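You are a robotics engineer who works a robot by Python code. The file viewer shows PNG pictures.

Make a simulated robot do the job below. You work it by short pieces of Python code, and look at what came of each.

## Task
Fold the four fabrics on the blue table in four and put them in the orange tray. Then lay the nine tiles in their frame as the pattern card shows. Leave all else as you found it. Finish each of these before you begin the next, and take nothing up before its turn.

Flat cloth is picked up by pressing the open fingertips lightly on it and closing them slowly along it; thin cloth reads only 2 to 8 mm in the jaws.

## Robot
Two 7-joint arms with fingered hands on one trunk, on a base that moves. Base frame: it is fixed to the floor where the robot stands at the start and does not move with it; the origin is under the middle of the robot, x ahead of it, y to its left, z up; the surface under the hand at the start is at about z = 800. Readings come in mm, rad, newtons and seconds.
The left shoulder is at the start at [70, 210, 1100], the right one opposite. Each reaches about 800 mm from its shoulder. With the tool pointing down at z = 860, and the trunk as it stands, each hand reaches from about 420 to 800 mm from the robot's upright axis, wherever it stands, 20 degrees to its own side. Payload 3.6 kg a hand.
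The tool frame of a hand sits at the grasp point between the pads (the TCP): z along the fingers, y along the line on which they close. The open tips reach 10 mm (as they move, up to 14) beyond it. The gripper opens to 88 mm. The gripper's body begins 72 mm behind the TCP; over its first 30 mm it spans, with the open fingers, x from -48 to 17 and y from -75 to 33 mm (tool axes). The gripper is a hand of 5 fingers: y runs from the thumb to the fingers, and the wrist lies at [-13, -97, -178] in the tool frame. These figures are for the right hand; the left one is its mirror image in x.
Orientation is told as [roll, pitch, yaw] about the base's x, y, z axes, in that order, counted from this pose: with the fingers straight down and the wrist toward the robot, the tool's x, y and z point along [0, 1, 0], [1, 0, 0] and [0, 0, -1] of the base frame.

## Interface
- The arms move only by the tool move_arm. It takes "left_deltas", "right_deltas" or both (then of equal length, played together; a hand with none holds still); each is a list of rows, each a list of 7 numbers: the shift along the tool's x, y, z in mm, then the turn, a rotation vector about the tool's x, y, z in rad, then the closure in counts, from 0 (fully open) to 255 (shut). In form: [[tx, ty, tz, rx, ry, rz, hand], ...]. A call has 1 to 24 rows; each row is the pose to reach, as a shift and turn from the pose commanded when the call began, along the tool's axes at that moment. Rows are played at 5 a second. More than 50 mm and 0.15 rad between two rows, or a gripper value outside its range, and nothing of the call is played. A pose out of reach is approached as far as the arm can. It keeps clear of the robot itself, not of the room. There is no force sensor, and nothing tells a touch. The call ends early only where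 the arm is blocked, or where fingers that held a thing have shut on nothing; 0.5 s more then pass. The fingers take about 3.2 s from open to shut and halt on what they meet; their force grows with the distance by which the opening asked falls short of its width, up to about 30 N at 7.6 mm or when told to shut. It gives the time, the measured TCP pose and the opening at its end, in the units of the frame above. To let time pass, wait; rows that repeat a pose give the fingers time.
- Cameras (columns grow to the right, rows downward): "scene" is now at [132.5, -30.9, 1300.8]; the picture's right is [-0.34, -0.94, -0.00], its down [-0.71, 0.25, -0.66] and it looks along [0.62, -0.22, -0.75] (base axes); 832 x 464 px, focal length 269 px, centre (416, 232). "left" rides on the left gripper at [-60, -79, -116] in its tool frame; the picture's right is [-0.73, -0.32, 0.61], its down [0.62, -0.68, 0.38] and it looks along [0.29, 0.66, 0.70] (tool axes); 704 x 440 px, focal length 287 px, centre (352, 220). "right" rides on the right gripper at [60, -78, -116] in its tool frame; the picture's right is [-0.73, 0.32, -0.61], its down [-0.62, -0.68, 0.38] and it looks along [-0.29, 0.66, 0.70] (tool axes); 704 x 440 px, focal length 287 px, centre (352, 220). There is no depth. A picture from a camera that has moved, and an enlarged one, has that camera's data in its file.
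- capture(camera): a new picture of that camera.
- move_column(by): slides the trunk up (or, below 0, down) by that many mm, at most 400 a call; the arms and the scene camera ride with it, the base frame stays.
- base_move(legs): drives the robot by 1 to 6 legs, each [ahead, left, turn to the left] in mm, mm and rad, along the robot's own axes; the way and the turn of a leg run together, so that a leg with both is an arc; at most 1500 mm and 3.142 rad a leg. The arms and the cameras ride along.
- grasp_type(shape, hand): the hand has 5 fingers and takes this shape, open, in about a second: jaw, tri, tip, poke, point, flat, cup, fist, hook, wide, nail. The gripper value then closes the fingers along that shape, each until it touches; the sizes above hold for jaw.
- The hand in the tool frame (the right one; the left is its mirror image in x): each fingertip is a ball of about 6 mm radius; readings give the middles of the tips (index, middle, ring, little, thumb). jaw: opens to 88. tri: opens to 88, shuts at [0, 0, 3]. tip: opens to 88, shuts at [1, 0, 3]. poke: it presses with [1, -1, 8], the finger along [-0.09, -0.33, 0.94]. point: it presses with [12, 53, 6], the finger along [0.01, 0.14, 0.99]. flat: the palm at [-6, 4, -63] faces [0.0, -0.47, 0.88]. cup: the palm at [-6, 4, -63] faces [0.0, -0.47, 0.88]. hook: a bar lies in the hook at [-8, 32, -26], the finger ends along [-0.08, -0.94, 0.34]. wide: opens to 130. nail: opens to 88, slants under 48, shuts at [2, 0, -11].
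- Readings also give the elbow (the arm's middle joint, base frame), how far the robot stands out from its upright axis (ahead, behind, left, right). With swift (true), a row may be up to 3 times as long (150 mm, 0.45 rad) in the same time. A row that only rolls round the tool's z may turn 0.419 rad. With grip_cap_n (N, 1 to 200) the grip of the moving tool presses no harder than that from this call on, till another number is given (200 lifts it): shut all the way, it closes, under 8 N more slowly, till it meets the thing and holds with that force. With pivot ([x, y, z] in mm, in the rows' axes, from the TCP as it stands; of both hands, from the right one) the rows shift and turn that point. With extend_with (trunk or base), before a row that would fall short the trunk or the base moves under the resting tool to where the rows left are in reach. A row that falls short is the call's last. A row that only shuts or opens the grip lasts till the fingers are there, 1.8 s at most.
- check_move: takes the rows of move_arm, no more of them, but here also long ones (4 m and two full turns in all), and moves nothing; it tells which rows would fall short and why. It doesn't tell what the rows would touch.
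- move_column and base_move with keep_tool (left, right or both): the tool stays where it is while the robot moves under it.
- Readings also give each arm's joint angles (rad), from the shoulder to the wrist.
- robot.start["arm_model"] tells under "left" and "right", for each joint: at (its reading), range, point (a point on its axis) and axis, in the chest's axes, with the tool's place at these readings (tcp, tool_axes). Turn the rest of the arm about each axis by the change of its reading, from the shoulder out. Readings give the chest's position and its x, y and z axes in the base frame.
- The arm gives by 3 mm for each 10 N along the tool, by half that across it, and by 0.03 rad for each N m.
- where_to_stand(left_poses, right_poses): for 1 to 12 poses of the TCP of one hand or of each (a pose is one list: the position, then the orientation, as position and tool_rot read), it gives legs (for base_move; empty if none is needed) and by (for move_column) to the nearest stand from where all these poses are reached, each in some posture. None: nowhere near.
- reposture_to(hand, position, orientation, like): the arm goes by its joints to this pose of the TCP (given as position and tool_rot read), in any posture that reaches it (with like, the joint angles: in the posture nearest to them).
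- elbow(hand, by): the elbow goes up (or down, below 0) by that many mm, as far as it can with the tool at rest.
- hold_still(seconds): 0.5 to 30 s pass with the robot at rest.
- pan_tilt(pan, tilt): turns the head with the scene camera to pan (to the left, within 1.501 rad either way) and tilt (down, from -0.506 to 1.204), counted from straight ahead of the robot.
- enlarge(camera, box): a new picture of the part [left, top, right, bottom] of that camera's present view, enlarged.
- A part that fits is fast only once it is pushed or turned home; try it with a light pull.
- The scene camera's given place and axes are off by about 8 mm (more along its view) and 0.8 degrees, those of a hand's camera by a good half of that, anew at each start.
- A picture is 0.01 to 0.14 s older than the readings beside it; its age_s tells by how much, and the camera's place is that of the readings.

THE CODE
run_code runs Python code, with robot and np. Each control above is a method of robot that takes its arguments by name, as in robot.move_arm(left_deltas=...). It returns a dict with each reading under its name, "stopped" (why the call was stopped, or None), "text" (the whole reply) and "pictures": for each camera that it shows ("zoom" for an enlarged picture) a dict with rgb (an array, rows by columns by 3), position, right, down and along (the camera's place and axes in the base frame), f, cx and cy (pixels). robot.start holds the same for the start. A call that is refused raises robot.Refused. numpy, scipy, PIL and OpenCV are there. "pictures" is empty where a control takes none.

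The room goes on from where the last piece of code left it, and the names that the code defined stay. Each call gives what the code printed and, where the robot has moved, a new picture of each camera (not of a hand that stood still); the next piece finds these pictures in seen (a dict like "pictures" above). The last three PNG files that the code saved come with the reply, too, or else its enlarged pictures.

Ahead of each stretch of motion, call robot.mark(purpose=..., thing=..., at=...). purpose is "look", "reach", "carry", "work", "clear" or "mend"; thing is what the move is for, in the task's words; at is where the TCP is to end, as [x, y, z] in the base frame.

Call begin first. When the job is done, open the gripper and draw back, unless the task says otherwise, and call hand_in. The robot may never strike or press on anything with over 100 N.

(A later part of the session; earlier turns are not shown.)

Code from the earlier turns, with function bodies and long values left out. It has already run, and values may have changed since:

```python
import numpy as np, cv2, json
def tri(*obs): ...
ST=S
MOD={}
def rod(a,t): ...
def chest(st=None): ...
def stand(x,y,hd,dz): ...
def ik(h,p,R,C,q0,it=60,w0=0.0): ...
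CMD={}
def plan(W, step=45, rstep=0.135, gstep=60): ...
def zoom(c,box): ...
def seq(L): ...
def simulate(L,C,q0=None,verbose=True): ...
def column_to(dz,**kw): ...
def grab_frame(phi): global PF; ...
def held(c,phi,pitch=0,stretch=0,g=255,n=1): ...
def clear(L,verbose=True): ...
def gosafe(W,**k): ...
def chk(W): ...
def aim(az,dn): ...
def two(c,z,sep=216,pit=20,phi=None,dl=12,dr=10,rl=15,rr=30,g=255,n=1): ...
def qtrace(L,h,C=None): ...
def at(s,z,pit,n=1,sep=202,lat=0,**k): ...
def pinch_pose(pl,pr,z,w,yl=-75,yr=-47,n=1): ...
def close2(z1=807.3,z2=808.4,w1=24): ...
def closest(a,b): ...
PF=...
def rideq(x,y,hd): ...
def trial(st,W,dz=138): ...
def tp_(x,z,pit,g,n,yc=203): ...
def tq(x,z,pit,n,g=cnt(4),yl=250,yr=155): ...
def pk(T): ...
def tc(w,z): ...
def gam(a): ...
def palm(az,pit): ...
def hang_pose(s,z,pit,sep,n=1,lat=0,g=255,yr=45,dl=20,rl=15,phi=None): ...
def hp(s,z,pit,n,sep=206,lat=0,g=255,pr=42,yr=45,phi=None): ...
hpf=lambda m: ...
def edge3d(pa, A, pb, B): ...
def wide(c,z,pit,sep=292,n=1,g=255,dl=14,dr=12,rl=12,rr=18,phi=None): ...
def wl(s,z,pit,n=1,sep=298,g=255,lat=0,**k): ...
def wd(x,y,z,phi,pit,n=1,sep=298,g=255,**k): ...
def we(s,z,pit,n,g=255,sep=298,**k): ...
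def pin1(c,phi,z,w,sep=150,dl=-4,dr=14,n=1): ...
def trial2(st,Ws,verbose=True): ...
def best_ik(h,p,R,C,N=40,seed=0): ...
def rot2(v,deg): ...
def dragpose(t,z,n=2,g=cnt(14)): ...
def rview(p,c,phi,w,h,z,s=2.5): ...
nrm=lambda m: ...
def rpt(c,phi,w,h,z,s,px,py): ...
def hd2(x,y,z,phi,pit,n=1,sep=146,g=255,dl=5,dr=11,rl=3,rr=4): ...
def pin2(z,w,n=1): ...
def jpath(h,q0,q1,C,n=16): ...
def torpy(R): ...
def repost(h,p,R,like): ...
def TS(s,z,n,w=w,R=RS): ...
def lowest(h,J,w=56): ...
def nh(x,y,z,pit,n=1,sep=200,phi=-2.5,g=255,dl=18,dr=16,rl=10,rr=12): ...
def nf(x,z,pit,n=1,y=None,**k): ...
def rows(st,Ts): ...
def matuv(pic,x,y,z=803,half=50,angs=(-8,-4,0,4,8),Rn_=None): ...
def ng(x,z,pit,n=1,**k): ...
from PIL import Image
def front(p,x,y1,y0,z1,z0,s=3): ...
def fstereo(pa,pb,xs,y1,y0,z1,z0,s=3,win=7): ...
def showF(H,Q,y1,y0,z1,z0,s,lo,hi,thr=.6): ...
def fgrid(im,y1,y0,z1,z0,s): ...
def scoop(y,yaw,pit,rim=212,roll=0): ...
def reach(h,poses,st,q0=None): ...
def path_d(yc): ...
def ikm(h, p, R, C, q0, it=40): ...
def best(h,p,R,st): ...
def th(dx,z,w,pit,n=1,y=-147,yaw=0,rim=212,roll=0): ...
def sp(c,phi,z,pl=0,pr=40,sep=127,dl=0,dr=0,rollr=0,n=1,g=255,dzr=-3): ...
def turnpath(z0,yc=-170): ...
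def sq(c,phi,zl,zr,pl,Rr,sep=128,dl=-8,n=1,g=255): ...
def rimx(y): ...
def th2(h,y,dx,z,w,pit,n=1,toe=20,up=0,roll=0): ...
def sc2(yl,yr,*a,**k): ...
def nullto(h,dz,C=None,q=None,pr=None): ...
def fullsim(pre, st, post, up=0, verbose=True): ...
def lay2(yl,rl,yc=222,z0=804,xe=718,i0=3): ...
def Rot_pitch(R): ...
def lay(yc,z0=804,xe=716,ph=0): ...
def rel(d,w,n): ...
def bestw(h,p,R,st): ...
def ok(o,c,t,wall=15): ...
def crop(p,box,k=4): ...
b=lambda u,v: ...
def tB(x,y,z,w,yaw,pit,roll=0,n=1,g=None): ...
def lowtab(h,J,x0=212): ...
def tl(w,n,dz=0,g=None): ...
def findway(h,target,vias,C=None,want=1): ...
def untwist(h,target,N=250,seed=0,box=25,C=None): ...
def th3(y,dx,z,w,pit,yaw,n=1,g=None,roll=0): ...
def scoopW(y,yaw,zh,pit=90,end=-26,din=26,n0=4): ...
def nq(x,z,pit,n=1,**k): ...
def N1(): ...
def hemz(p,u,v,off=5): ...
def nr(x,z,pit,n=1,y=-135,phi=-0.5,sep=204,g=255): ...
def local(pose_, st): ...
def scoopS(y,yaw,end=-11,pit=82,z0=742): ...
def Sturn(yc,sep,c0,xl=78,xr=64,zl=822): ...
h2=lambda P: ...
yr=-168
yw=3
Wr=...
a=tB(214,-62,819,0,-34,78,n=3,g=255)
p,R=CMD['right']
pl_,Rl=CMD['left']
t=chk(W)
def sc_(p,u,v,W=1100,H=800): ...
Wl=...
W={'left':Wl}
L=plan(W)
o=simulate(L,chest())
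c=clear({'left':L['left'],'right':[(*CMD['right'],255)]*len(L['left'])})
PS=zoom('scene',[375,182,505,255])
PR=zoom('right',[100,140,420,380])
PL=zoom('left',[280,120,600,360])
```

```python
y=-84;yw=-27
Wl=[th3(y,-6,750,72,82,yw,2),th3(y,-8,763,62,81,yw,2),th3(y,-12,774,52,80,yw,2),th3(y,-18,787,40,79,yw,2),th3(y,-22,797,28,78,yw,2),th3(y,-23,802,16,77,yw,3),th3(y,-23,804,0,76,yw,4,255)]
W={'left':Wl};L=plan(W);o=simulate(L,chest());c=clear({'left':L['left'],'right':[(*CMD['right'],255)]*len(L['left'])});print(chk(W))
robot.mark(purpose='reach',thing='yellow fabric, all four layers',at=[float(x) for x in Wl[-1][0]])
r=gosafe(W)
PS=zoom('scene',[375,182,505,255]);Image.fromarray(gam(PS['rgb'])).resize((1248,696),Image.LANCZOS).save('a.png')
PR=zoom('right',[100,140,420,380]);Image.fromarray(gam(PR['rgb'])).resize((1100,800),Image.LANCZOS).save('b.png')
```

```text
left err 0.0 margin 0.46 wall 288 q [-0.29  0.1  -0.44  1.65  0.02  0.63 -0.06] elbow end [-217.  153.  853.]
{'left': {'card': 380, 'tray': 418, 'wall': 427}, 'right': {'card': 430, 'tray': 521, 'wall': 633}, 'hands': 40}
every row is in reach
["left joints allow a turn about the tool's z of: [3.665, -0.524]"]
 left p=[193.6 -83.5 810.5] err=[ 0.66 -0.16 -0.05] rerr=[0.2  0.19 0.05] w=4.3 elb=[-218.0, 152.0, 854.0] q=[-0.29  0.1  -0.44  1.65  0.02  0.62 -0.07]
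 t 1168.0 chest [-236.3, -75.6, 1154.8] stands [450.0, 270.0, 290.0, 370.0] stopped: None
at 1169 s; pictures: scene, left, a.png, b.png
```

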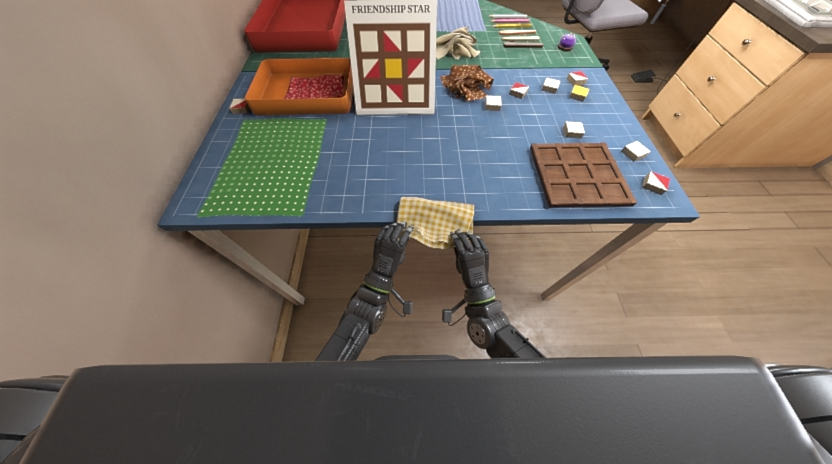

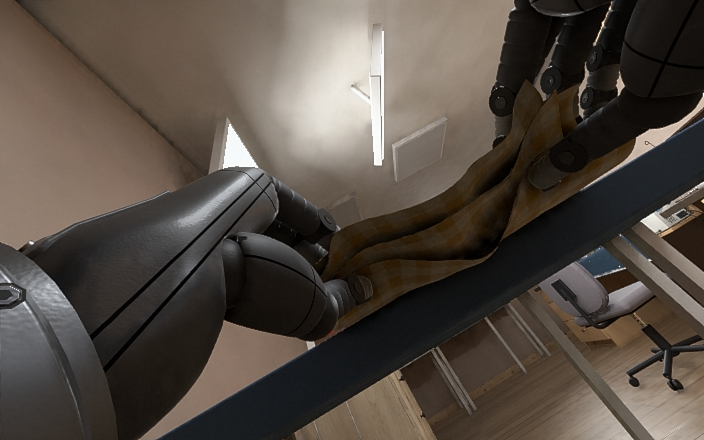

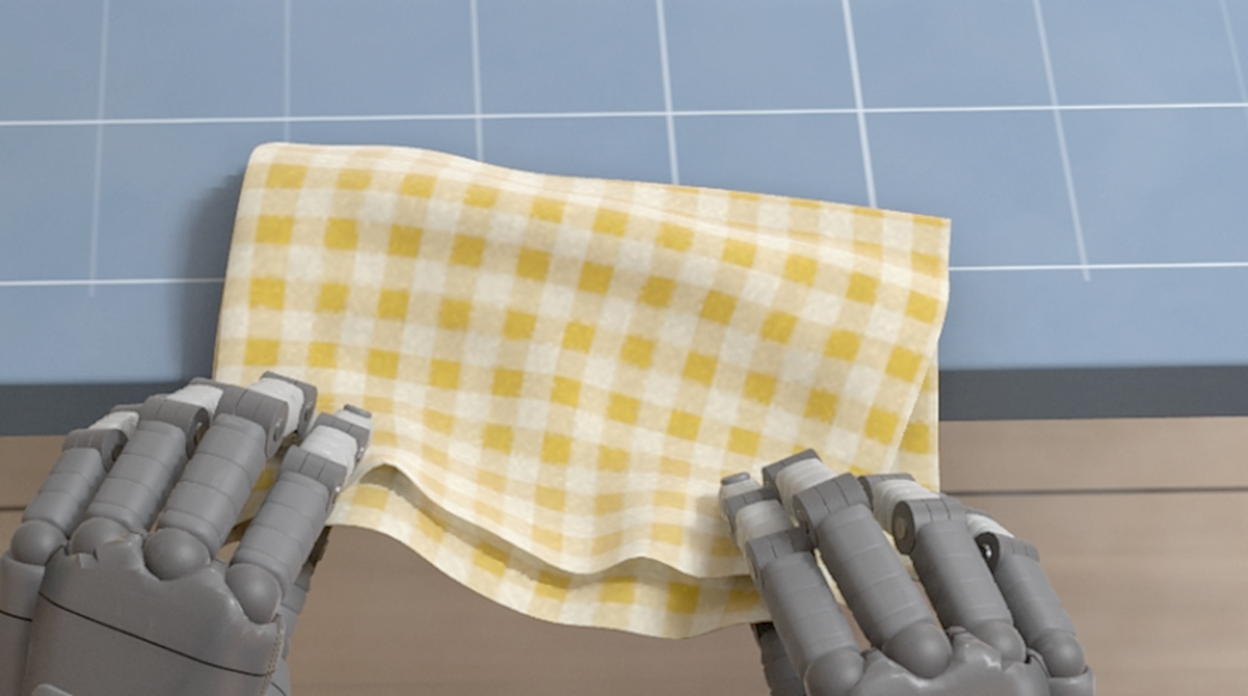

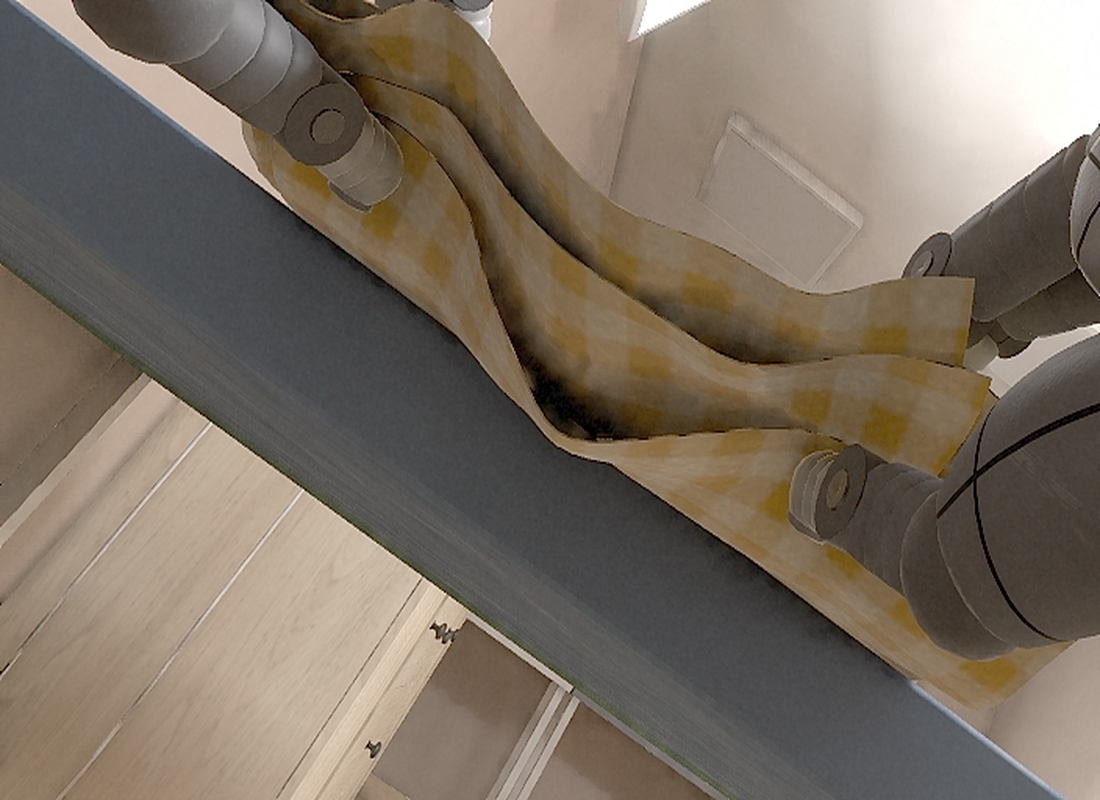

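```python
c0=grab_frame(-11);print(c0)
pre=[held(c0+[8,0,18],-10,-3,stretch=3,n=2),held(c0+[25,0,45],-6,-8,stretch=6,n=2),held(c0+[60,0,100],-2,-20,stretch=7),held(c0+[90,5,160],-1,-28,stretch=7)]
W=seq(pre);L=plan(W);o=simulate(L,chest());c=clear(L);t=chk(W);print(t)
robot.mark(purpose='carry',thing='yellow fabric',at=[716,212,837])
if ok(o,c,t):
    r=gosafe(W)
    if r: column_to(80)
PS=zoom('scene',[360,130,520,250]);Image.fromarray(gam(PS['rgb'])).resize((1100,800),Image.LANCZOS).save('a.png')
```

```text
[ 180.28 -135.71  809.55]
left err 0.0 margin 0.03 wall 289 q [-0.12 -0.37 -0.27  2.23 -0.08 -0.7  -0.19] elbow end [-168.   15.  870.]
right err 0.0 margin 0.18 wall 660 q [-0.04 -0.22 -0.    2.28  0.49 -0.88 -0.41] elbow end [-160. -221.  855.]
{'left': {'card': 366, 'tray': 379, 'wall': 427}, 'right': {'card': 366, 'tray': 452, 'wall': 635}, 'hands': 42}
every row is in reach
["left joints allow a turn about the tool's z of: [4.189, -0.873]", "right joints allow a turn about the tool's z of: [0.0, -5.061]"]
 left p=[274.8 -73.4 968.4] err=[ 0.9   0.04 -0.89] rerr=[0.2  0.44 0.04] w=0.0 elb=[-40.0, 227.0, 886.0] q=[ 0.32  0.41 -0.8   2.24  2.65  1.02 -2.14]
 right p=[ 266.8 -187.   968.8] err=[ 0.14  0.98 -1.01] rerr=[ 0.03 -0.2  -0.06] w=2.0 elb=[-162.0, -269.0, 848.0] q=[-0.04 -0.06 -0.1   2.29  0.41 -0.8  -0.2 ]
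 t 1175.4 chest [-235.0, -75.1, 1154.7] stands [530.0, 270.0, 380.0, 270.0] stopped: None
chest [-234.9, -75.1, 1180.3] None
at 1177 s; pictures: scene, right, left, a.png
```

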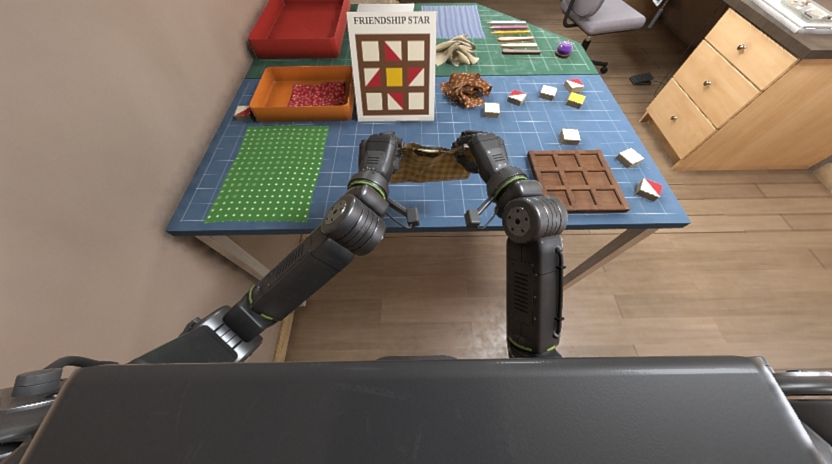

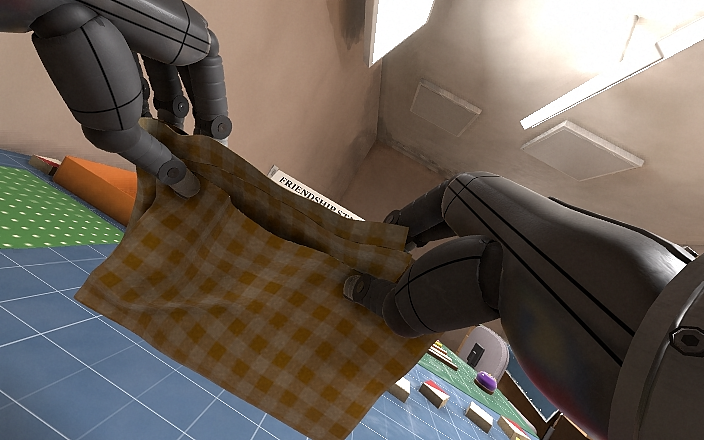

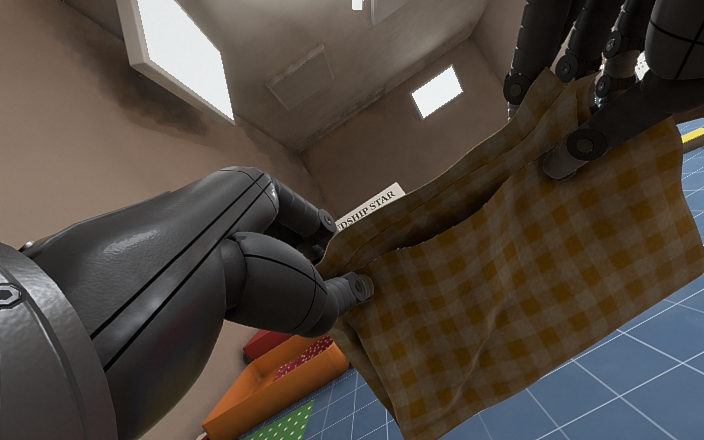

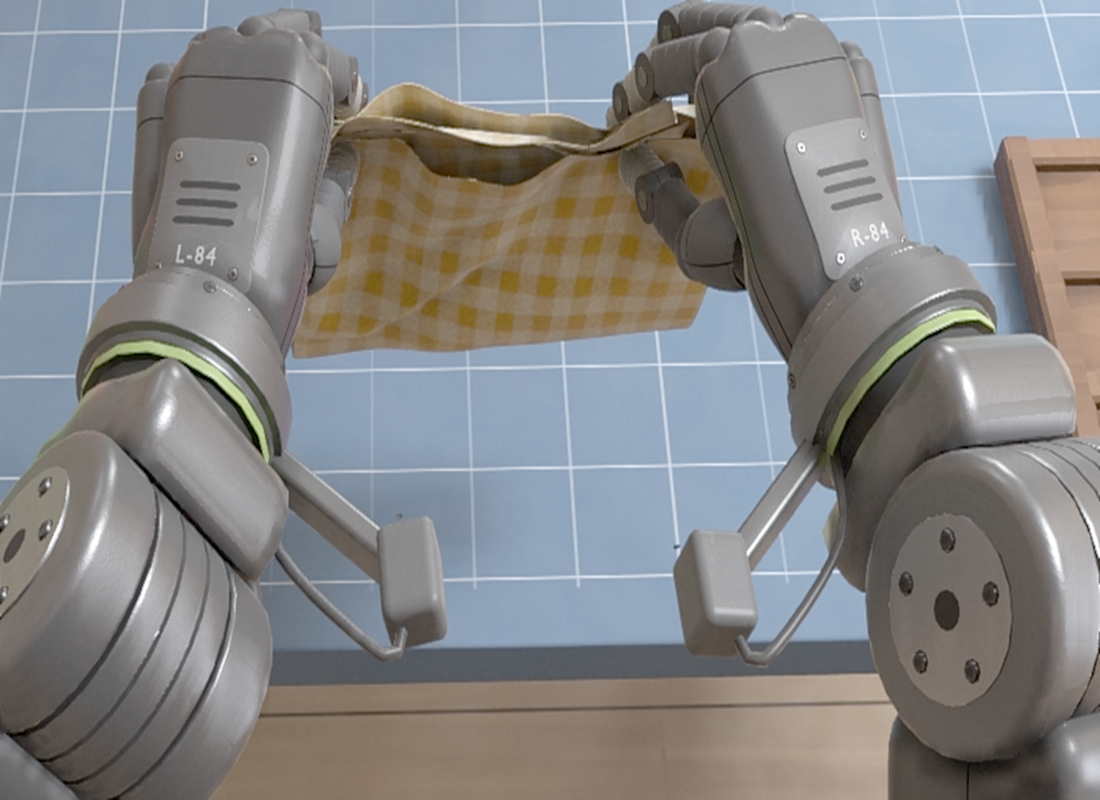

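```python
def post(z0=814,yc=210,i0=2,yl=-5,rl=-8): 
    return [held([610,170,1000],5,-28,stretch=7)]+lay(yc,z0,716,-1)[:i0]+lay2(yl,rl,yc,z0,xe=716,i0=i0)
_held=held
for h in PF: PF[h]=(PF[h][0]+[0,3.5*(1 if h=='left' else -1),0],PF[h][1])
def post(z0=814,yc=210,i0=2,yl=-5,rl=-8): 
    return [held([610,170,1000],5,-28)]+lay(yc,z0,716,-1)[:i0]+lay2(yl,rl,yc,z0,xe=716,i0=i0)
print(ST['left_joint angles'],ST['left_elbow'])
fullsim([],(28,50,6,80),post())
for dz in(-30,-60):
    q,e=nullto('left',dz);print(dz,q.round(2),e.round())
print(best('left',*CMD['left'],(-241,-75,-3.2,80)))
q,e,pts=ik('left',*CMD['left'],chest(),[-0.1,-0.1,-0.1,2.25,-0.3,-0.8,0.1],it=60);print(q.round(2),e,pts[3].round())
```

```text
[0.318, 0.405, -0.796, 2.239, 2.644, 1.014, -2.138] [-40.0, 227.0, 911.0]
(28, 50, 6, 80) hands [array([539., 133., 994.]), array([548.,  20., 995.])]
[('left', 0, 0.03, 'wall', -66, 'elbz', 926, [1.4, 0.5, -2.1, 1.1, 2.8, 0.3, -0.8]), ('right', 0, 0.03, 'wall', 346, 'elbz', 879, [0.5, -0.4, -0.0, 1.1, -0.2, -0.5, 0.1])] {'left': {'card': 173, 'tray': 19, 'wall': 90}, 'right': {'card': 5, 'tray': 16, 'wall': 299}, 'hands': 34}
-30 [ 0.12  0.17 -0.58  2.23  2.72  0.87 -2.49] [-92. 164. 880.]
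-60 [ 0.03 -0.   -0.46  2.23  2.8   0.8  -2.74] [-122.  117.  874.]
(0.28, array([ 0.16,  0.23, -0.62,  2.23, -0.45, -0.9 ,  0.74]))
[-0.05 -0.19 -0.36  2.23 -0.22 -0.74  0.1 ] 0.001924441650868828 [-148.   64.  880.]
at 1177 s; pictures: none, as the robot has not moved
```

```python
print(MOD['left']['rng'].round(2).tolist())
def trial(st,postW,q0=None,pr=True):
    old=dict(CMD);C0=chest();q={h:np.array(ST[h+'_joint angles']) for h in CMD};q.update(q0 or {})
    try:
        C=stand(st[0],st[1],np.radians(st[2]),st[3])
        for h in CMD: CMD[h]=(C[1]@(C0[1].T@(CMD[h][0]-C0[0]))+C[0],C[1]@C0[1].T@CMD[h][1])
        L=plan(seq(postW));o=simulate(L,C,q,verbose=False);c=clear(L,False)
        ez={h:round(min([e[2] for e in o[h]['elb'] if e[0]>150]+[9999])) for h in o}
        if pr: print([(h,round(o[h]['err']),round(float(o[h]['margin']),2),'wall',round(o[h]['wall']),'elbz',ez[h],o[h]['q'].round(1).tolist()) for h in o],c)
        return o,c
    finally: CMD.update(old)
for dz in (0,-30,-60):
    q=nullto('left',dz)[0] if dz else np.array(ST['left_joint angles'])
    for yl_,rl_ in((-5,-8),(-17,0),(-28,0),(-28,10),(-35,15)):
        print(dz,yl_,rl_,end=' ');trial((28,50,6,80),post(814,214,2,yl_,rl_),{'left':q})
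print('normal');trial((28,50,6,80),post(814,214),{'left':np.array([-0.05,-0.19,-0.36,2.23,-0.22,-0.74,0.1])});
```

```text
[[-1.15, 2.97], [-0.4, 2.57], [-2.57, 2.57], [0.03, 2.51], [-2.86, 2.86], [-1.41, 1.41], [-3.0, 3.0]]
0 -5 -8 [('left', 0, 0.03, 'wall', -66, 'elbz', 926, [1.4, 0.5, -2.1, 1.1, 2.8, 0.3, -0.8]), ('right', 0, 0.03, 'wall', 342, 'elbz', 879, [0.5, -0.4, -0.0, 1.1, -0.2, -0.5, 0.2])] {'left': {'card': 175, 'tray': 19, 'wall': 86}, 'right': {'card': 8, 'tray': 16, 'wall': 295}, 'hands': 34}
0 -17 0 [('left', 0, 0.03, 'wall', -66, 'elbz', 926, [1.3, 0.5, -2.0, 1.1, 2.8, 0.2, -1.1]), ('right', 0, 0.03, 'wall', 342, 'elbz', 879, [0.5, -0.4, -0.0, 1.1, -0.2, -0.5, 0.2])] {'left': {'card': 175, 'tray': 21, 'wall': 85}, 'right': {'card': 8, 'tray': 16, 'wall': 295}, 'hands': 45}
0 -28 0 [('left', 0, 0.03, 'wall', -66, 'elbz', 926, [1.0, 0.5, -1.1, 1.0, 1.6, -0.3, -0.6]), ('right', 0, 0.03, 'wall', 342, 'elbz', 879, [0.5, -0.4, -0.0, 1.1, -0.2, -0.5, 0.2])] {'left': {'card': 175, 'tray': 21, 'wall': 57}, 'right': {'card': 8, 'tray': 16, 'wall': 295}, 'hands': 46}
0 -28 10 [('left', 0, 0.03, 'wall', -66, 'elbz', 926, [1.4, 0.5, -2.0, 1.1, 2.6, 0.2, -1.0]), ('right', 0, 0.03, 'wall', 342, 'elbz', 879, [0.5, -0.4, -0.0, 1.1, -0.2, -0.5, 0.2])] {'left': {'card': 175, 'tray': 20, 'wall': 81}, 'right': {'card': 8, 'tray': 16, 'wall': 295}, 'hands': 46}
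0 -35 15 [('left', 0, 0.03, 'wall', -66, 'elbz', 926, [1.3, 0.5, -2.0, 1.1, 2.3, 0.2, -0.8]), ('right', 0, 0.03, 'wall', 342, 'elbz', 879, [0.5, -0.4, -0.0, 1.1, -0.2, -0.5, 0.2])] {'left': {'card': 175, 'tray': 19, 'wall': 75}, 'right': {'card': 8, 'tray': 16, 'wall': 295}, 'hands': 46}
-30 -5 -8 [('left', 0, 0.03, 'wall', -66, 'elbz', 898, [1.4, 0.5, -2.1, 1.1, 2.8, 0.3, -0.8]), ('right', 0, 0.03, 'wall', 342, 'elbz', 879, [0.5, -0.4, -0.0, 1.1, -0.2, -0.5, 0.2])] {'left': {'card': 175, 'tray': 19, 'wall': 86}, 'right': {'card': 8, 'tray': 16, 'wall': 295}, 'hands': 34}
-30 -17 0 [('left', 0, 0.03, 'wall', -66, 'elbz', 898, [1.3, 0.5, -2.0, 1.1, 2.8, 0.2, -1.1]), ('right', 0, 0.03, 'wall', 342, 'elbz', 879, [0.5, -0.4, -0.0, 1.1, -0.2, -0.5, 0.2])] {'left': {'card': 175, 'tray': 21, 'wall': 85}, 'right': {'card': 8, 'tray': 16, 'wall': 295}, 'hands': 45}
-30 -28 0 [('left', 0, 0.03, 'wall', -66, 'elbz', 898, [1.0, 0.5, -1.1, 1.0, 1.6, -0.3, -0.6]), ('right', 0, 0.03, 'wall', 342, 'elbz', 879, [0.5, -0.4, -0.0, 1.1, -0.2, -0.5, 0.2])] {'left': {'card': 175, 'tray': 21, 'wall': 57}, 'right': {'card': 8, 'tray': 16, 'wall': 295}, 'hands': 46}
-30 -28 10 [('left', 0, 0.03, 'wall', -66, 'elbz', 898, [1.4, 0.5, -2.0, 1.1, 2.6, 0.2, -1.0]), ('right', 0, 0.03, 'wall', 342, 'elbz', 879, [0.5, -0.4, -0.0, 1.1, -0.2, -0.5, 0.2])] {'left': {'card': 175, 'tray': 20, 'wall': 81}, 'right': {'card': 8, 'tray': 16, 'wall': 295}, 'hands': 46}
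-30 -35 15 [('left', 0, 0.03, 'wall', -66, 'elbz', 898, [1.3, 0.5, -2.0, 1.1, 2.3, 0.2, -0.8]), ('right', 0, 0.03, 'wall', 342, 'elbz', 879, [0.5, -0.4, -0.0, 1.1, -0.2, -0.5, 0.2])] {'left': {'card': 175, 'tray': 19, 'wall': 75}, 'right': {'card': 8, 'tray': 16, 'wall': 295}, 'hands': 46}
-60 -5 -8 [('left', 0, 0.03, 'wall', -66, 'elbz', 898, [1.4, 0.5, -2.1, 1.1, 2.8, 0.3, -0.8]), ('right', 0, 0.03, 'wall', 342, 'elbz', 879, [0.5, -0.4, -0.0, 1.1, -0.2, -0.5, 0.2])] {'left': {'card': 175, 'tray': 19, 'wall': 86}, 'right': {'card': 8, 'tray': 16, 'wall': 295}, 'hands': 34}
-60 -17 0 [('left', 0, 0.03, 'wall', -66, 'elbz', 898, [1.3, 0.5, -2.0, 1.1, 2.8, 0.2, -1.1]), ('right', 0, 0.03, 'wall', 342, 'elbz', 879, [0.5, -0.4, -0.0, 1.1, -0.2, -0.5, 0.2])] {'left': {'card': 175, 'tray': 21, 'wall': 85}, 'right': {'card': 8, 'tray': 16, 'wall': 295}, 'hands': 45}
-60 -28 0 [('left', 0, 0.03, 'wall', -66, 'elbz', 898, [1.0, 0.5, -1.1, 1.0, 1.6, -0.3, -0.6]), ('right', 0, 0.03, 'wall', 342, 'elbz', 879, [0.5, -0.4, -0.0, 1.1, -0.2, -0.5, 0.2])] {'left': {'card': 175, 'tray': 21, 'wall': 57}, 'right': {'card': 8, 'tray': 16, 'wall': 295}, 'hands': 46}
-60 -28 10 [('left', 0, 0.03, 'wall', -66, 'elbz', 898, [1.4, 0.5, -2.0, 1.1, 2.6, 0.2, -1.0]), ('right', 0, 0.03, 'wall', 342, 'elbz', 879, [0.5, -0.4, -0.0, 1.1, -0.2, -0.5, 0.2])] {'left': {'card': 175, 'tray': 20, 'wall': 81}, 'right': {'card': 8, 'tray': 16, 'wall': 295}, 'hands': 46}
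-60 -35 15 [('left', 0, 0.03, 'wall', -66, 'elbz', 898, [1.3, 0.5, -2.0, 1.1, 2.3, 0.2, -0.8]), ('right', 0, 0.03, 'wall', 342, 'elbz', 879, [0.5, -0.4, -0.0, 1.1, -0.2, -0.5, 0.2])] {'left': {'card': 175, 'tray': 19, 'wall': 75}, 'right': {'card': 8, 'tray': 16, 'wall': 295}, 'hands': 46}
normal
[('left', 0, 0.31, 'wall', 23, 'elbz', 887, [0.6, 0.1, -0.2, 1.1, 0.5, -0.6, -0.2]), ('right', 0, 0.03, 'wall', 342, 'elbz', 879, [0.5, -0.4, -0.0, 1.1, -0.2, -0.5, 0.2])] {'left': {'card': 175, 'tray': 19, 'wall': 86}, 'right': {'card': 8, 'tray': 16, 'wall': 295}, 'hands': 34}
at 1177 s; pictures: none, as the robot has not moved
```

```python
cc=(CMD['left'][0]+CMD['right'][0])/2;print(cc)
q0=np.array(ST['left_joint angles']);C=chest()
res=[]
for dz in (0,-25,-50):
  for pit in (-20,-10,0,10,20,30):
    a=held(cc+[0,0,dz],-1,pit)['left']
    # elbow circle: look for min |q6| over null space in the normal branch
    q,e,pts=ik('left',a[0],a[1],C,[0,0,-0.3,2.1,-0.2,-0.4,0.1],it=60)
    L=plan({'left':[a]});o=simulate(L,C,verbose=False)['left']
    print(dz,pit,'cont',o['q'].round(2),o['elb'][-1].round(),'| other',q.round(2),pts[3].round(),round(e,1))
```

```text
[ 271.45 -129.7   993.9 ]
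0 -20 cont [ 0.25  0.4  -0.79  2.19  2.42  0.85 -2.04] [-59. 229. 903.] | other [-0.11 -0.15 -0.36  2.19 -0.24 -0.5   0.12] [-163.   77.  877.] 0.0
0 -10 cont [ 0.16  0.37 -0.76  2.12  2.08  0.67 -1.84] [-84. 221. 894.] | other [-0.15 -0.13 -0.35  2.12 -0.27 -0.21  0.12] [-176.   83.  877.] 0.0
0 0 cont [ 0.1   0.33 -0.71  2.02  1.6   0.55 -1.47] [-101.  210.  887.] | other [-0.16 -0.14 -0.32  2.02 -0.29  0.07  0.11] [-180.   83.  877.] 0.0
0 10 cont [ 0.15  0.37 -0.79  1.9   1.21  0.67 -1.11] [-86. 220. 893.] | other [-0.15 -0.14 -0.28  1.9  -0.3   0.35  0.08] [-175.   81.  877.] 0.0
0 20 cont [ 0.24  0.4  -0.89  1.76  0.99  0.87 -0.92] [-63. 225. 901.] | other [-0.1  -0.15 -0.25  1.76 -0.3   0.61  0.04] [-161.   80.  877.] 0.0
0 30 cont [ 0.32  0.38 -0.95  1.61  0.83  1.06 -0.8 ] [-42. 220. 907.] | other [-0.03 -0.15 -0.23  1.61 -0.29  0.87 -0.01] [-139.   79.  877.] 0.0
-25 -20 cont [ 0.2   0.4  -0.79  2.14  2.34  0.79 -1.97] [-73. 228. 899.] | other [-0.14 -0.14 -0.35  2.14 -0.24 -0.41  0.13] [-174.   80.  877.] 0.0
-25 -10 cont [ 0.11  0.35 -0.74  2.06  1.95  0.61 -1.73] [-98. 216. 889.] | other [-0.18 -0.13 -0.33  2.06 -0.28 -0.12  0.13] [-184.   84.  877.] 0.0
-25 0 cont [ 0.08  0.33 -0.73  1.95  1.45  0.57 -1.32] [-105.  211.  886.] | other [-0.18 -0.14 -0.3   1.95 -0.3   0.16  0.11] [-186.   82.  878.] 0.0
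-25 10 cont [ 0.16  0.38 -0.83  1.82  1.14  0.74 -1.02] [-85. 221. 893.] | other [-0.16 -0.15 -0.26  1.82 -0.3   0.44  0.07] [-178.   80.  877.] 0.0
-25 20 cont [ 0.24  0.39 -0.91  1.68  0.94  0.93 -0.86] [-63. 222. 900.] | other [-0.1  -0.15 -0.23  1.68 -0.29  0.7   0.03] [-161.   79.  877.] 0.0
-25 30 cont [ 0.32  0.36 -0.97  1.51  0.79  1.13 -0.75] [-43. 213. 904.] | other [-0.02 -0.15 -0.21  1.51 -0.28  0.95 -0.02] [-137.   79.  877.] 0.0
-50 -20 cont [ 0.15  0.38 -0.78  2.08  2.24  0.72 -1.89] [-87. 225. 894.] | other [-0.17 -0.14 -0.33  2.08 -0.25 -0.32  0.14] [-182.   83.  877.] 0.0
-50 -10 cont [ 0.06  0.33 -0.72  1.99  1.8   0.56 -1.6 ] [-111.  210.  885.] | other [-0.2  -0.14 -0.31  1.99 -0.28 -0.03  0.13] [-190.   84.  878.] 0.0
-50 0 cont [ 0.08  0.34 -0.76  1.87  1.34  0.61 -1.18] [-105.  214.  887.] | other [-0.19 -0.15 -0.28  1.87 -0.29  0.25  0.1 ] [-189.   81.  878.] 0.0
-50 10 cont [ 0.17  0.38 -0.86  1.74  1.08  0.8  -0.94] [-83. 221. 893.] | other [-0.16 -0.16 -0.24  1.74 -0.29  0.52  0.06] [-178.   78.  878.] 0.0
-50 20 cont [ 0.25  0.37 -0.94  1.58  0.9   1.   -0.8 ] [-63. 217. 898.] | other [-0.09 -0.16 -0.22  1.58 -0.28  0.79  0.01] [-159.   78.  877.] 0.0
-50 30 cont [ 0.32  0.33 -0.99  1.41  0.76  1.2  -0.7 ] [-43. 204. 902.] | other [-0.01 -0.16 -0.2   1.41 -0.27  1.04 -0.04] [-132.   78.  878.] 0.0
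at 1177 s; pictures: none, as the robot has not moved
```

```python
C=chest();res=[]
for ps in (-28,-20,-10,0,10):
  for ys in (0,-10,-20,-30):
    a=held(cc,-1,ps)['left'];Ra=rod([0,0,1],np.radians(ys))@a[1]
    qa=simulate(plan({'left':[(a[0],Ra,255)]}),C,verbose=False)['left']['q']
    for pe in (-28,-15,-8):
      for ye in (0,-10,-20):
        b=held(cc,-1,pe)['left'];Rb=rod([0,0,1],np.radians(ye))@b[1]
        for seed in ([0,-0.1,-0.3,2.1,-0.2,-0.5,0.1],[0.1,0.2,-0.6,2.1,-0.6,-0.5,0.6]):
          qb,e,pts=ik('left',b[0],Rb,C,seed,it=40)
          if qb[5]>-0.05 or e>1: continue
          J=jpath('left',qa,qb,C,12);dev=max(np.linalg.norm(j[0]-a[0]) for j in J);ds=[np.linalg.norm(j[0]-CMD['right'][0]) for j in J]
          res.append((round(dev),ps,ys,pe,ye,round(min(ds)),round(max(ds)),qa.round(2).tolist(),qb.round(2).tolist()))
res.sort()
for r_ in res[:8]: print(r_)
print()
for r_ in [x for x in res if x[2]==0][:5]: print(r_)
for r_ in [x for x in res if x[1]==-28 and x[2]==0][:2]: print(r_)
```

```text
(17, 0, -20, -8, -20, 108, 114, [-0.04, 0.1, -0.28, 1.99, 1.93, -0.27, -1.74], [0.05, 0.34, -0.45, 2.07, 0.21, -0.11, 0.17])
(18, -10, -30, -8, -20, 102, 114, [0.24, 0.59, -0.63, 2.02, 2.58, 0.03, -1.9], [0.05, 0.34, -0.45, 2.07, 0.21, -0.11, 0.17])
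(19, -10, -30, -8, -20, 100, 114, [0.24, 0.59, -0.63, 2.02, 2.58, 0.03, -1.9], [0.09, 0.39, -0.51, 2.07, -0.35, -0.12, 0.78])
(20, 0, -20, -15, -20, 99, 114, [-0.04, 0.1, -0.28, 1.99, 1.93, -0.27, -1.74], [0.07, 0.33, -0.44, 2.13, 0.27, -0.31, 0.16])
(20, 0, -20, -8, -10, 105, 114, [-0.04, 0.1, -0.28, 1.99, 1.93, -0.27, -1.74], [-0.06, 0.1, -0.38, 2.1, -0.02, -0.17, 0.13])
(20, 0, -10, -8, -20, 102, 114, [0.03, 0.3, -0.55, 2.02, 1.39, 0.23, -1.19], [0.05, 0.34, -0.45, 2.07, 0.21, -0.11, 0.17])
(24, 0, -20, -8, -20, 107, 116, [-0.04, 0.1, -0.28, 1.99, 1.93, -0.27, -1.74], [0.09, 0.39, -0.51, 2.07, -0.35, -0.12, 0.78])
(25, 0, -20, -8, 0, 102, 114, [-0.04, 0.1, -0.28, 1.99, 1.93, -0.27, -1.74], [-0.15, -0.13, -0.34, 2.1, -0.27, -0.16, 0.11])

(40, 10, 0, -8, -20, 90, 114, [0.15, 0.37, -0.79, 1.9, 1.21, 0.67, -1.11], [0.05, 0.34, -0.45, 2.07, 0.21, -0.11, 0.17])
(45, 0, 0, -8, -20, 96, 114, [0.1, 0.33, -0.71, 2.02, 1.6, 0.55, -1.47], [0.05, 0.34, -0.45, 2.07, 0.21, -0.11, 0.17])
(48, 10, 0, -15, -20, 82, 114, [0.15, 0.37, -0.79, 1.9, 1.21, 0.67, -1.11], [0.07, 0.33, -0.44, 2.13, 0.27, -0.31, 0.16])
(56, 0, 0, -15, -20, 89, 114, [0.1, 0.33, -0.71, 2.02, 1.6, 0.55, -1.47], [0.07, 0.33, -0.44, 2.13, 0.27, -0.31, 0.16])
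(57, 10, 0, -8, -10, 82, 114, [0.15, 0.37, -0.79, 1.9, 1.21, 0.67, -1.11], [-0.06, 0.1, -0.38, 2.1, -0.02, -0.17, 0.13])
(120, -28, 0, -8, -20, 106, 174, [0.32, 0.4, -0.8, 2.23, 2.65, 1.01, -2.13], [0.05, 0.34, -0.45, 2.07, 0.21, -0.11, 0.17])
(131, -28, 0, -15, -20, 100, 172, [0.32, 0.4, -0.8, 2.23, 2.65, 1.01, -2.13], [0.07, 0.33, -0.44, 2.13, 0.27, -0.31, 0.16])
at 1177 s; pictures: none, as the robot has not moved
```

```python
a=held(cc,-1,-2,stretch=-6);a['left']=(a['left'][0],rod([0,0,1],np.radians(-20))@a['left'][1],255,1)
a['right']=held(cc,-1,-16,stretch=-6)['right']
W=seq([a]);L=plan(W);o=simulate(L,chest());c=clear(L);t=chk(W);print(t)
robot.mark(purpose='mend',thing='yellow fabric: bring the left elbow in, away from the wall',at=[float(x) for x in a['left'][0]])
r=gosafe(W)
```

```text
left err 0.0 margin 0.28 wall 185 q [-0.    0.22 -0.38  2.01  1.99 -0.12 -1.72] elbow end [-125.  187.  878.]
right err 0.0 margin 0.24 wall 698 q [-0.1   0.06 -0.16  2.21  0.54 -0.42 -0.32] elbow end [-182. -302.  873.]
{'left': {'card': 374, 'tray': 383, 'wall': 388}, 'right': {'card': 377, 'tray': 457, 'wall': 651}, 'hands': 55}
every row is in reach
["left joints allow a turn about the tool's z of: [4.363, -1.047]", "right joints allow a turn about the tool's z of: [0.175, -2.094]"]
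 left p=[274.1 -76.4 995.9] err=[-0.77 -0.97  1.09] rerr=[-0.13 -0.19 -0.09] w=0.0 elb=[-127.0, 188.0, 879.0] q=[-0.    0.23 -0.38  2.02  2.   -0.12 -1.73]
 right p=[ 266.9 -184.7  993.6] err=[-0.99 -0.73 -0.01] rerr=[0.06 0.25 0.01] w=2.0 elb=[-181.0, -323.0, 874.0] q=[-0.1   0.13 -0.2   2.22  0.43 -0.4  -0.17]
 t 1182.4 chest [-235.3, -75.3, 1179.9] stands [530.0, 270.0, 330.0, 300.0] stopped: None
at 1182 s; pictures: scene, right, left
```

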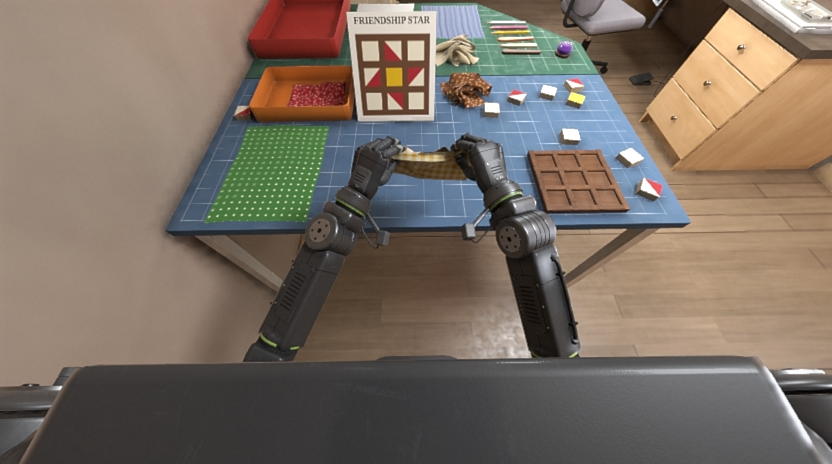

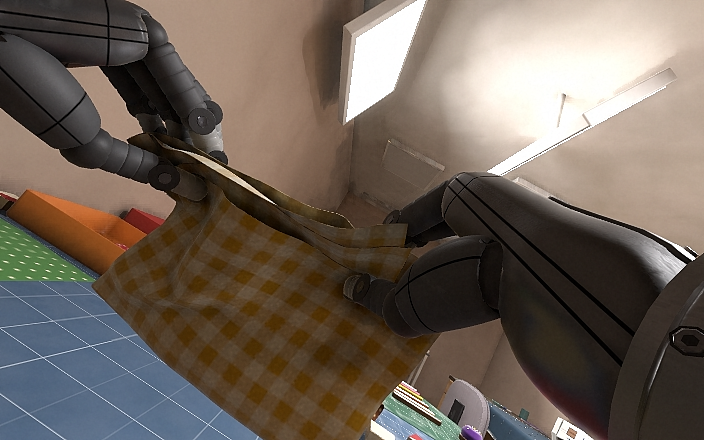

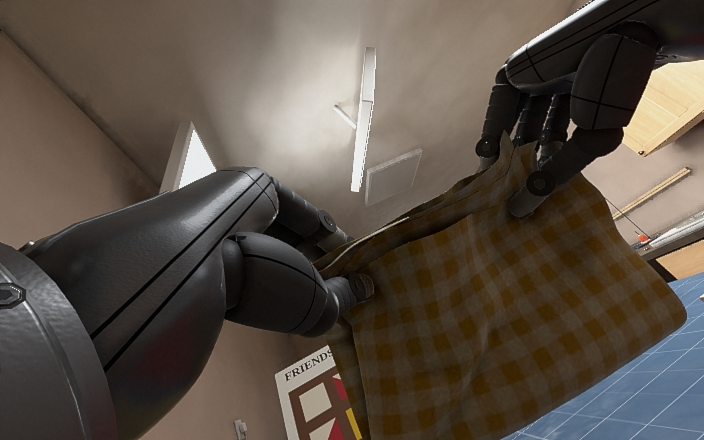

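```python
def hl(c,phi,pit,ey,st=0,n=1):
    a=held(c,phi,pit,stretch=st,n=n);a['left']=(a['left'][0],rod([0,0,1],np.radians(ey))@a['left'][1],255,n);return a
pre=[hl(cc,-1,-14,-22,-4,2),hl(cc+[0,4,0],-1,-28,-8)]
W=seq(pre);L=plan(W);o=simulate(L,chest());c=clear(L);t=chk(W);print(t)
r=gosafe(W)
trial((28,50,6,80),post(814,214));
```

```text
left err 0.0 margin 0.12 wall 126 q [ 0.57  0.67 -1.03  2.24  2.74  0.95 -1.84] elbow end [  4. 295. 973.]
right err 0.0 margin 0.24 wall 697 q [-0.03  0.02 -0.15  2.28  0.36 -0.76 -0.08] elbow end [-158. -290.  873.]
{'left': {'card': 372, 'tray': 380, 'wall': 379}, 'right': {'card': 376, 'tray': 455, 'wall': 650}, 'hands': 68}
every row is in reach
["left joints allow a turn about the tool's z of: [5.236, -1.047]", "right joints allow a turn about the tool's z of: [0.175, -5.061]"]
 left p=[273.7 -69.2 995.2] err=[-1.37 -0.77  1.56] rerr=[-0.04  0.09 -0.02] w=0.0 elb=[-1.0, 292.0, 968.0] q=[ 0.54  0.66 -1.    2.26  2.75  0.95 -1.88]
 right p=[ 267.1 -183.5  994.1] err=[-0.73 -0.53 -0.06] rerr=[-0.08  0.2  -0.09] w=2.0 elb=[-155.0, -327.0, 875.0] q=[-0.01  0.14 -0.21  2.29  0.28 -0.72  0.09]
 t 1186.4 chest [-234.9, -75.1, 1179.9] stands [530.0, 270.0, 450.0, 300.0] stopped: None
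[('left', 0, 0.03, 'wall', -67, 'elbz', 975, [1.4, 0.5, -2.1, 1.1, 2.8, 0.3, -0.8]), ('right', 0, 0.03, 'wall', 342, 'elbz', 876, [0.5, -0.4, -0.0, 1.1, -0.2, -0.5, 0.2])] {'left': {'card': 177, 'tray': 19, 'wall': 86}, 'right': {'card': 8, 'tray': 16, 'wall': 295}, 'hands': 34}
at 1186 s; pictures: scene, right, left
```

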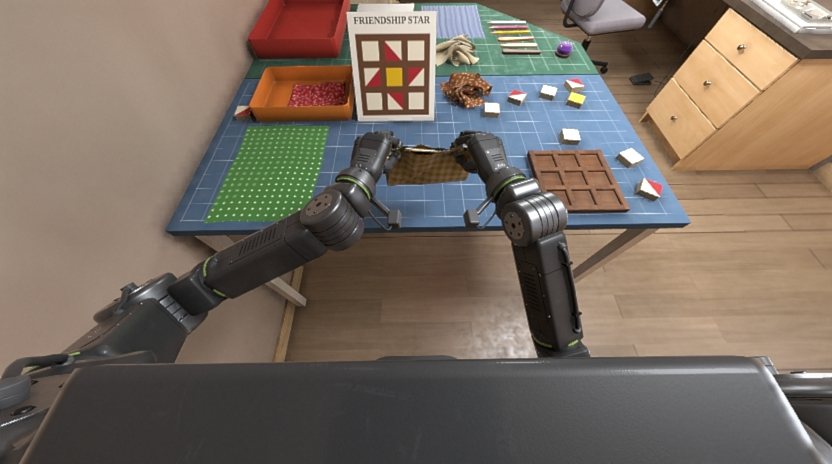

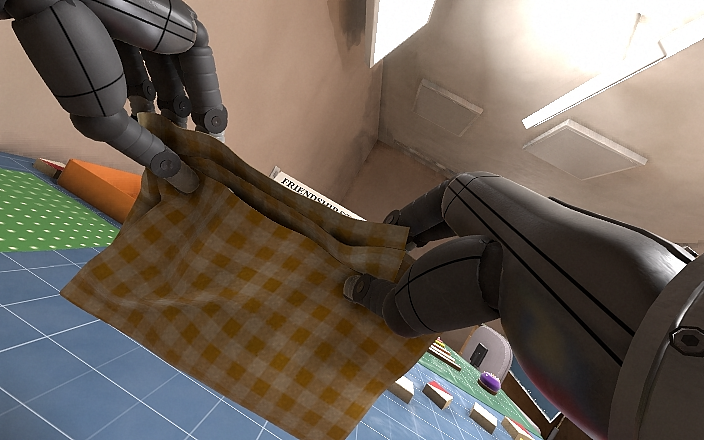

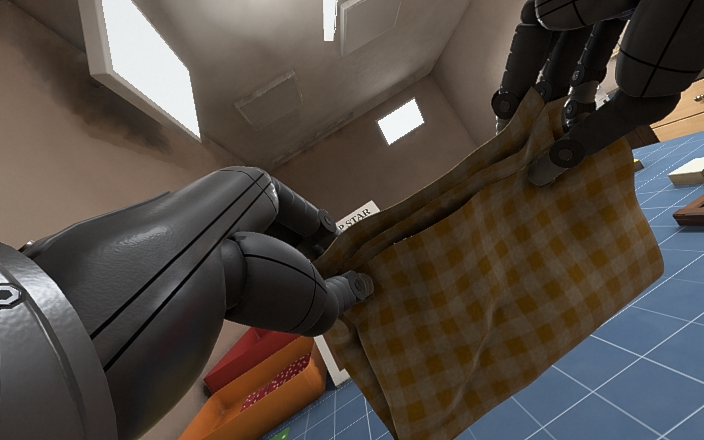

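```python
C=chest();res=[]
for ps in (-14,-10,-6,-2,2):
  for ys in (-15,-20,-25,-30,-35):
    a=hl(cc,-1,ps,ys,-6)['left']
    qa=simulate(plan({'left':[a]}),C,verbose=False)['left']['q']
    for pe in (-20,-15,-10):
      for ye in (0,-10,-20):
        b=hl(cc,-1,pe,ye,-6)['left']
        qb,e,pts=ik('left',b[0],b[1],C,[-0.1,-0.1,-0.3,2.1,-0.1,-0.4,0.1],it=40)
        if qb[5]>-0.2 or e>1: continue
        J=jpath('left',qa,qb,C,12);dev=max(np.linalg.norm(j[0]-a[0]) for j in J);ds=[np.linalg.norm(j[0]-CMD['right'][0]) for j in J]
        res.append((round(dev),ps,ys,pe,ye,round(min(ds)),round(max(ds)),qa.round(2).tolist(),qb.round(2).tolist()))
res.sort()
for r_ in res[:12]: print(r_)
```

```text
(18, -2, -25, -15, -20, 97, 108, [-0.01, 0.14, -0.27, 1.98, 1.8, -0.32, -1.52], [0.07, 0.31, -0.44, 2.13, 0.26, -0.32, 0.15])
(21, -6, -30, -15, -20, 92, 108, [0.13, 0.42, -0.46, 1.99, 1.99, -0.15, -1.46], [0.07, 0.31, -0.44, 2.13, 0.26, -0.32, 0.15])
(21, -2, -25, -10, -10, 99, 108, [-0.01, 0.14, -0.27, 1.98, 1.8, -0.32, -1.52], [-0.06, 0.09, -0.38, 2.12, 0.01, -0.23, 0.1])
(22, -6, -30, -10, -10, 89, 108, [0.13, 0.42, -0.46, 1.99, 1.99, -0.15, -1.46], [-0.06, 0.09, -0.38, 2.12, 0.01, -0.23, 0.1])
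(22, -2, -30, -15, -20, 98, 108, [0.03, 0.19, -0.27, 1.94, 1.9, -0.39, -1.54], [0.07, 0.31, -0.44, 2.13, 0.26, -0.32, 0.15])
(23, -6, -35, -15, -20, 93, 108, [0.16, 0.44, -0.45, 1.94, 2.13, -0.25, -1.54], [0.07, 0.31, -0.44, 2.13, 0.26, -0.32, 0.15])
(23, -2, -25, -20, -20, 90, 108, [-0.01, 0.14, -0.27, 1.98, 1.8, -0.32, -1.52], [0.09, 0.3, -0.42, 2.16, 0.29, -0.46, 0.15])
(25, -6, -25, -15, -20, 90, 108, [0.13, 0.45, -0.54, 2.02, 1.85, 0.01, -1.35], [0.07, 0.31, -0.44, 2.13, 0.26, -0.32, 0.15])
(25, -2, -25, -15, -10, 90, 108, [-0.01, 0.14, -0.27, 1.98, 1.8, -0.32, -1.52], [-0.04, 0.08, -0.38, 2.16, 0.03, -0.38, 0.1])
(26, -6, -25, -10, -10, 87, 108, [0.13, 0.45, -0.54, 2.02, 1.85, 0.01, -1.35], [-0.06, 0.09, -0.38, 2.12, 0.01, -0.23, 0.1])
(26, -2, -30, -20, -20, 91, 108, [0.03, 0.19, -0.27, 1.94, 1.9, -0.39, -1.54], [0.09, 0.3, -0.42, 2.16, 0.29, -0.46, 0.15])
(26, -2, -25, -10, 0, 94, 108, [-0.01, 0.14, -0.27, 1.98, 1.8, -0.32, -1.52], [-0.15, -0.16, -0.34, 2.12, -0.21, -0.21, 0.04])
at 1186 s; pictures: none, as the robot has not moved
```

```python
a=hl(cc,-1,-2,-25,-6);a['right']=held(cc,-1,-28,stretch=-6)['right']
W=seq([a]);L=plan(W);o=simulate(L,chest());c=clear(L);t=chk(W);print(t)
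robot.mark(purpose='mend',thing='yellow fabric: bring the left elbow in, away from the wall',at=[float(x) for x in a['left'][0]])
if ok(o,c,t) and abs(o['left']['q'][5])<.4 and gosafe(W):
    C=chest();qa=np.array(ST['left_joint angles']);b=hl(cc,-1,-12,-3,-6)['left']
    qb,e,pts=ik('left',b[0],b[1],C,[-0.1,-0.1,-0.3,2.1,-0.1,-0.4,0.1],it=40)
    J=jpath('left',qa,qb,C,16);ds=[np.linalg.norm(j[0]-CMD['right'][0]) for j in J]
    c=clear({'left':J,'right':[(*CMD['right'],255)]*16});print(qb.round(2),np.round(ds),[ (j[0]-b[0]).round().tolist() for j in J[::3]])
    if c['hands']>8 and max(ds)<116 and qb[5]<-.15:
        repost('left',b[0],b[1],qb)
        trial((28,50,6,80),post(814,214));
```

```text
left err 0.0 margin 0.25 wall 135 q [-0.01  0.14 -0.27  1.98  1.8  -0.32 -1.52] elbow end [-128.  167.  875.]
right err 0.0 margin 0.24 wall 698 q [-0.01  0.14 -0.21  2.28  0.28 -0.72  0.09] elbow end [-154. -326.  876.]
{'left': {'card': 373, 'tray': 381, 'wall': 375}, 'right': {'card': 376, 'tray': 455, 'wall': 651}, 'hands': 77}
every row is in reach
["left joints allow a turn about the tool's z of: [4.363, -1.745]", "right joints allow a turn about the tool's z of: [0.349, -1.047]"]
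 left p=[273.9 -76.2 995.1] err=[-0.97 -0.77  0.29] rerr=[-0.13 -0.2   0.1 ] w=0.0 elb=[-129.0, 171.0, 876.0] q=[-0.01  0.16 -0.28  1.98  1.84 -0.31 -1.55]
 right p=[ 267.6 -184.4  994.1] err=[-0.28 -0.43 -0.06] rerr=[-0.08  0.31 -0.09] w=2.0 elb=[-150.0, -355.0, 881.0] q=[ 0.01  0.24 -0.27  2.28  0.21 -0.69  0.25]
 t 1191.7 chest [-235.1, -75.5, 1180.7] stands [530.0, 270.0, 310.0, 340.0] stopped: None
{'left': {'card': 368, 'tray': 383, 'wall': 373}, 'right': {'card': 376, 'tray': 456, 'wall': 651}, 'hands': 58}
[-0.12 -0.09 -0.35  2.14 -0.14 -0.28  0.06] [110. 105. 100.  97.  95.  93.  92.  92.  92.  93.  95.  97.  99. 102. 105. 109.] [[-2.0, 1.0, 1.0], [-6.0, -12.0, -10.0], [-6.0, -18.0, -17.0], [-4.0, -17.0, -18.0], [-1.0, -10.0, -12.0], [-0.0, -0.0, 0.0]]
Traceback (most recent call last):
  File "code486", line 10, in <module>
    repost('left',b[0],b[1],qb)
    ~~~~~~^^^^^^^^^^^^^^^^^^^^^
  File "code277", line 3, in repost
    r=keep(robot.reposture_to(hand=h,position=[float(x) for x in p],orientation=[float(x) for x in torpy(R)],like=[float(x) for x in like]));sync(h)
           ~~~~~~~~~~~~~~~~~~^^^^^^^^^^^^^^^^^^^^^^^^^^^^^^^^^^^^^^^^^^^^^^^^^^^^^^^^^^^^^^^^^^^^^^^^^^^^^^^^^^^^^^^^^^^^^^^^^^^^^^^^^^^^^^
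Refused: it found no way there; nothing moved
at 1192 s; pictures: scene, left
```

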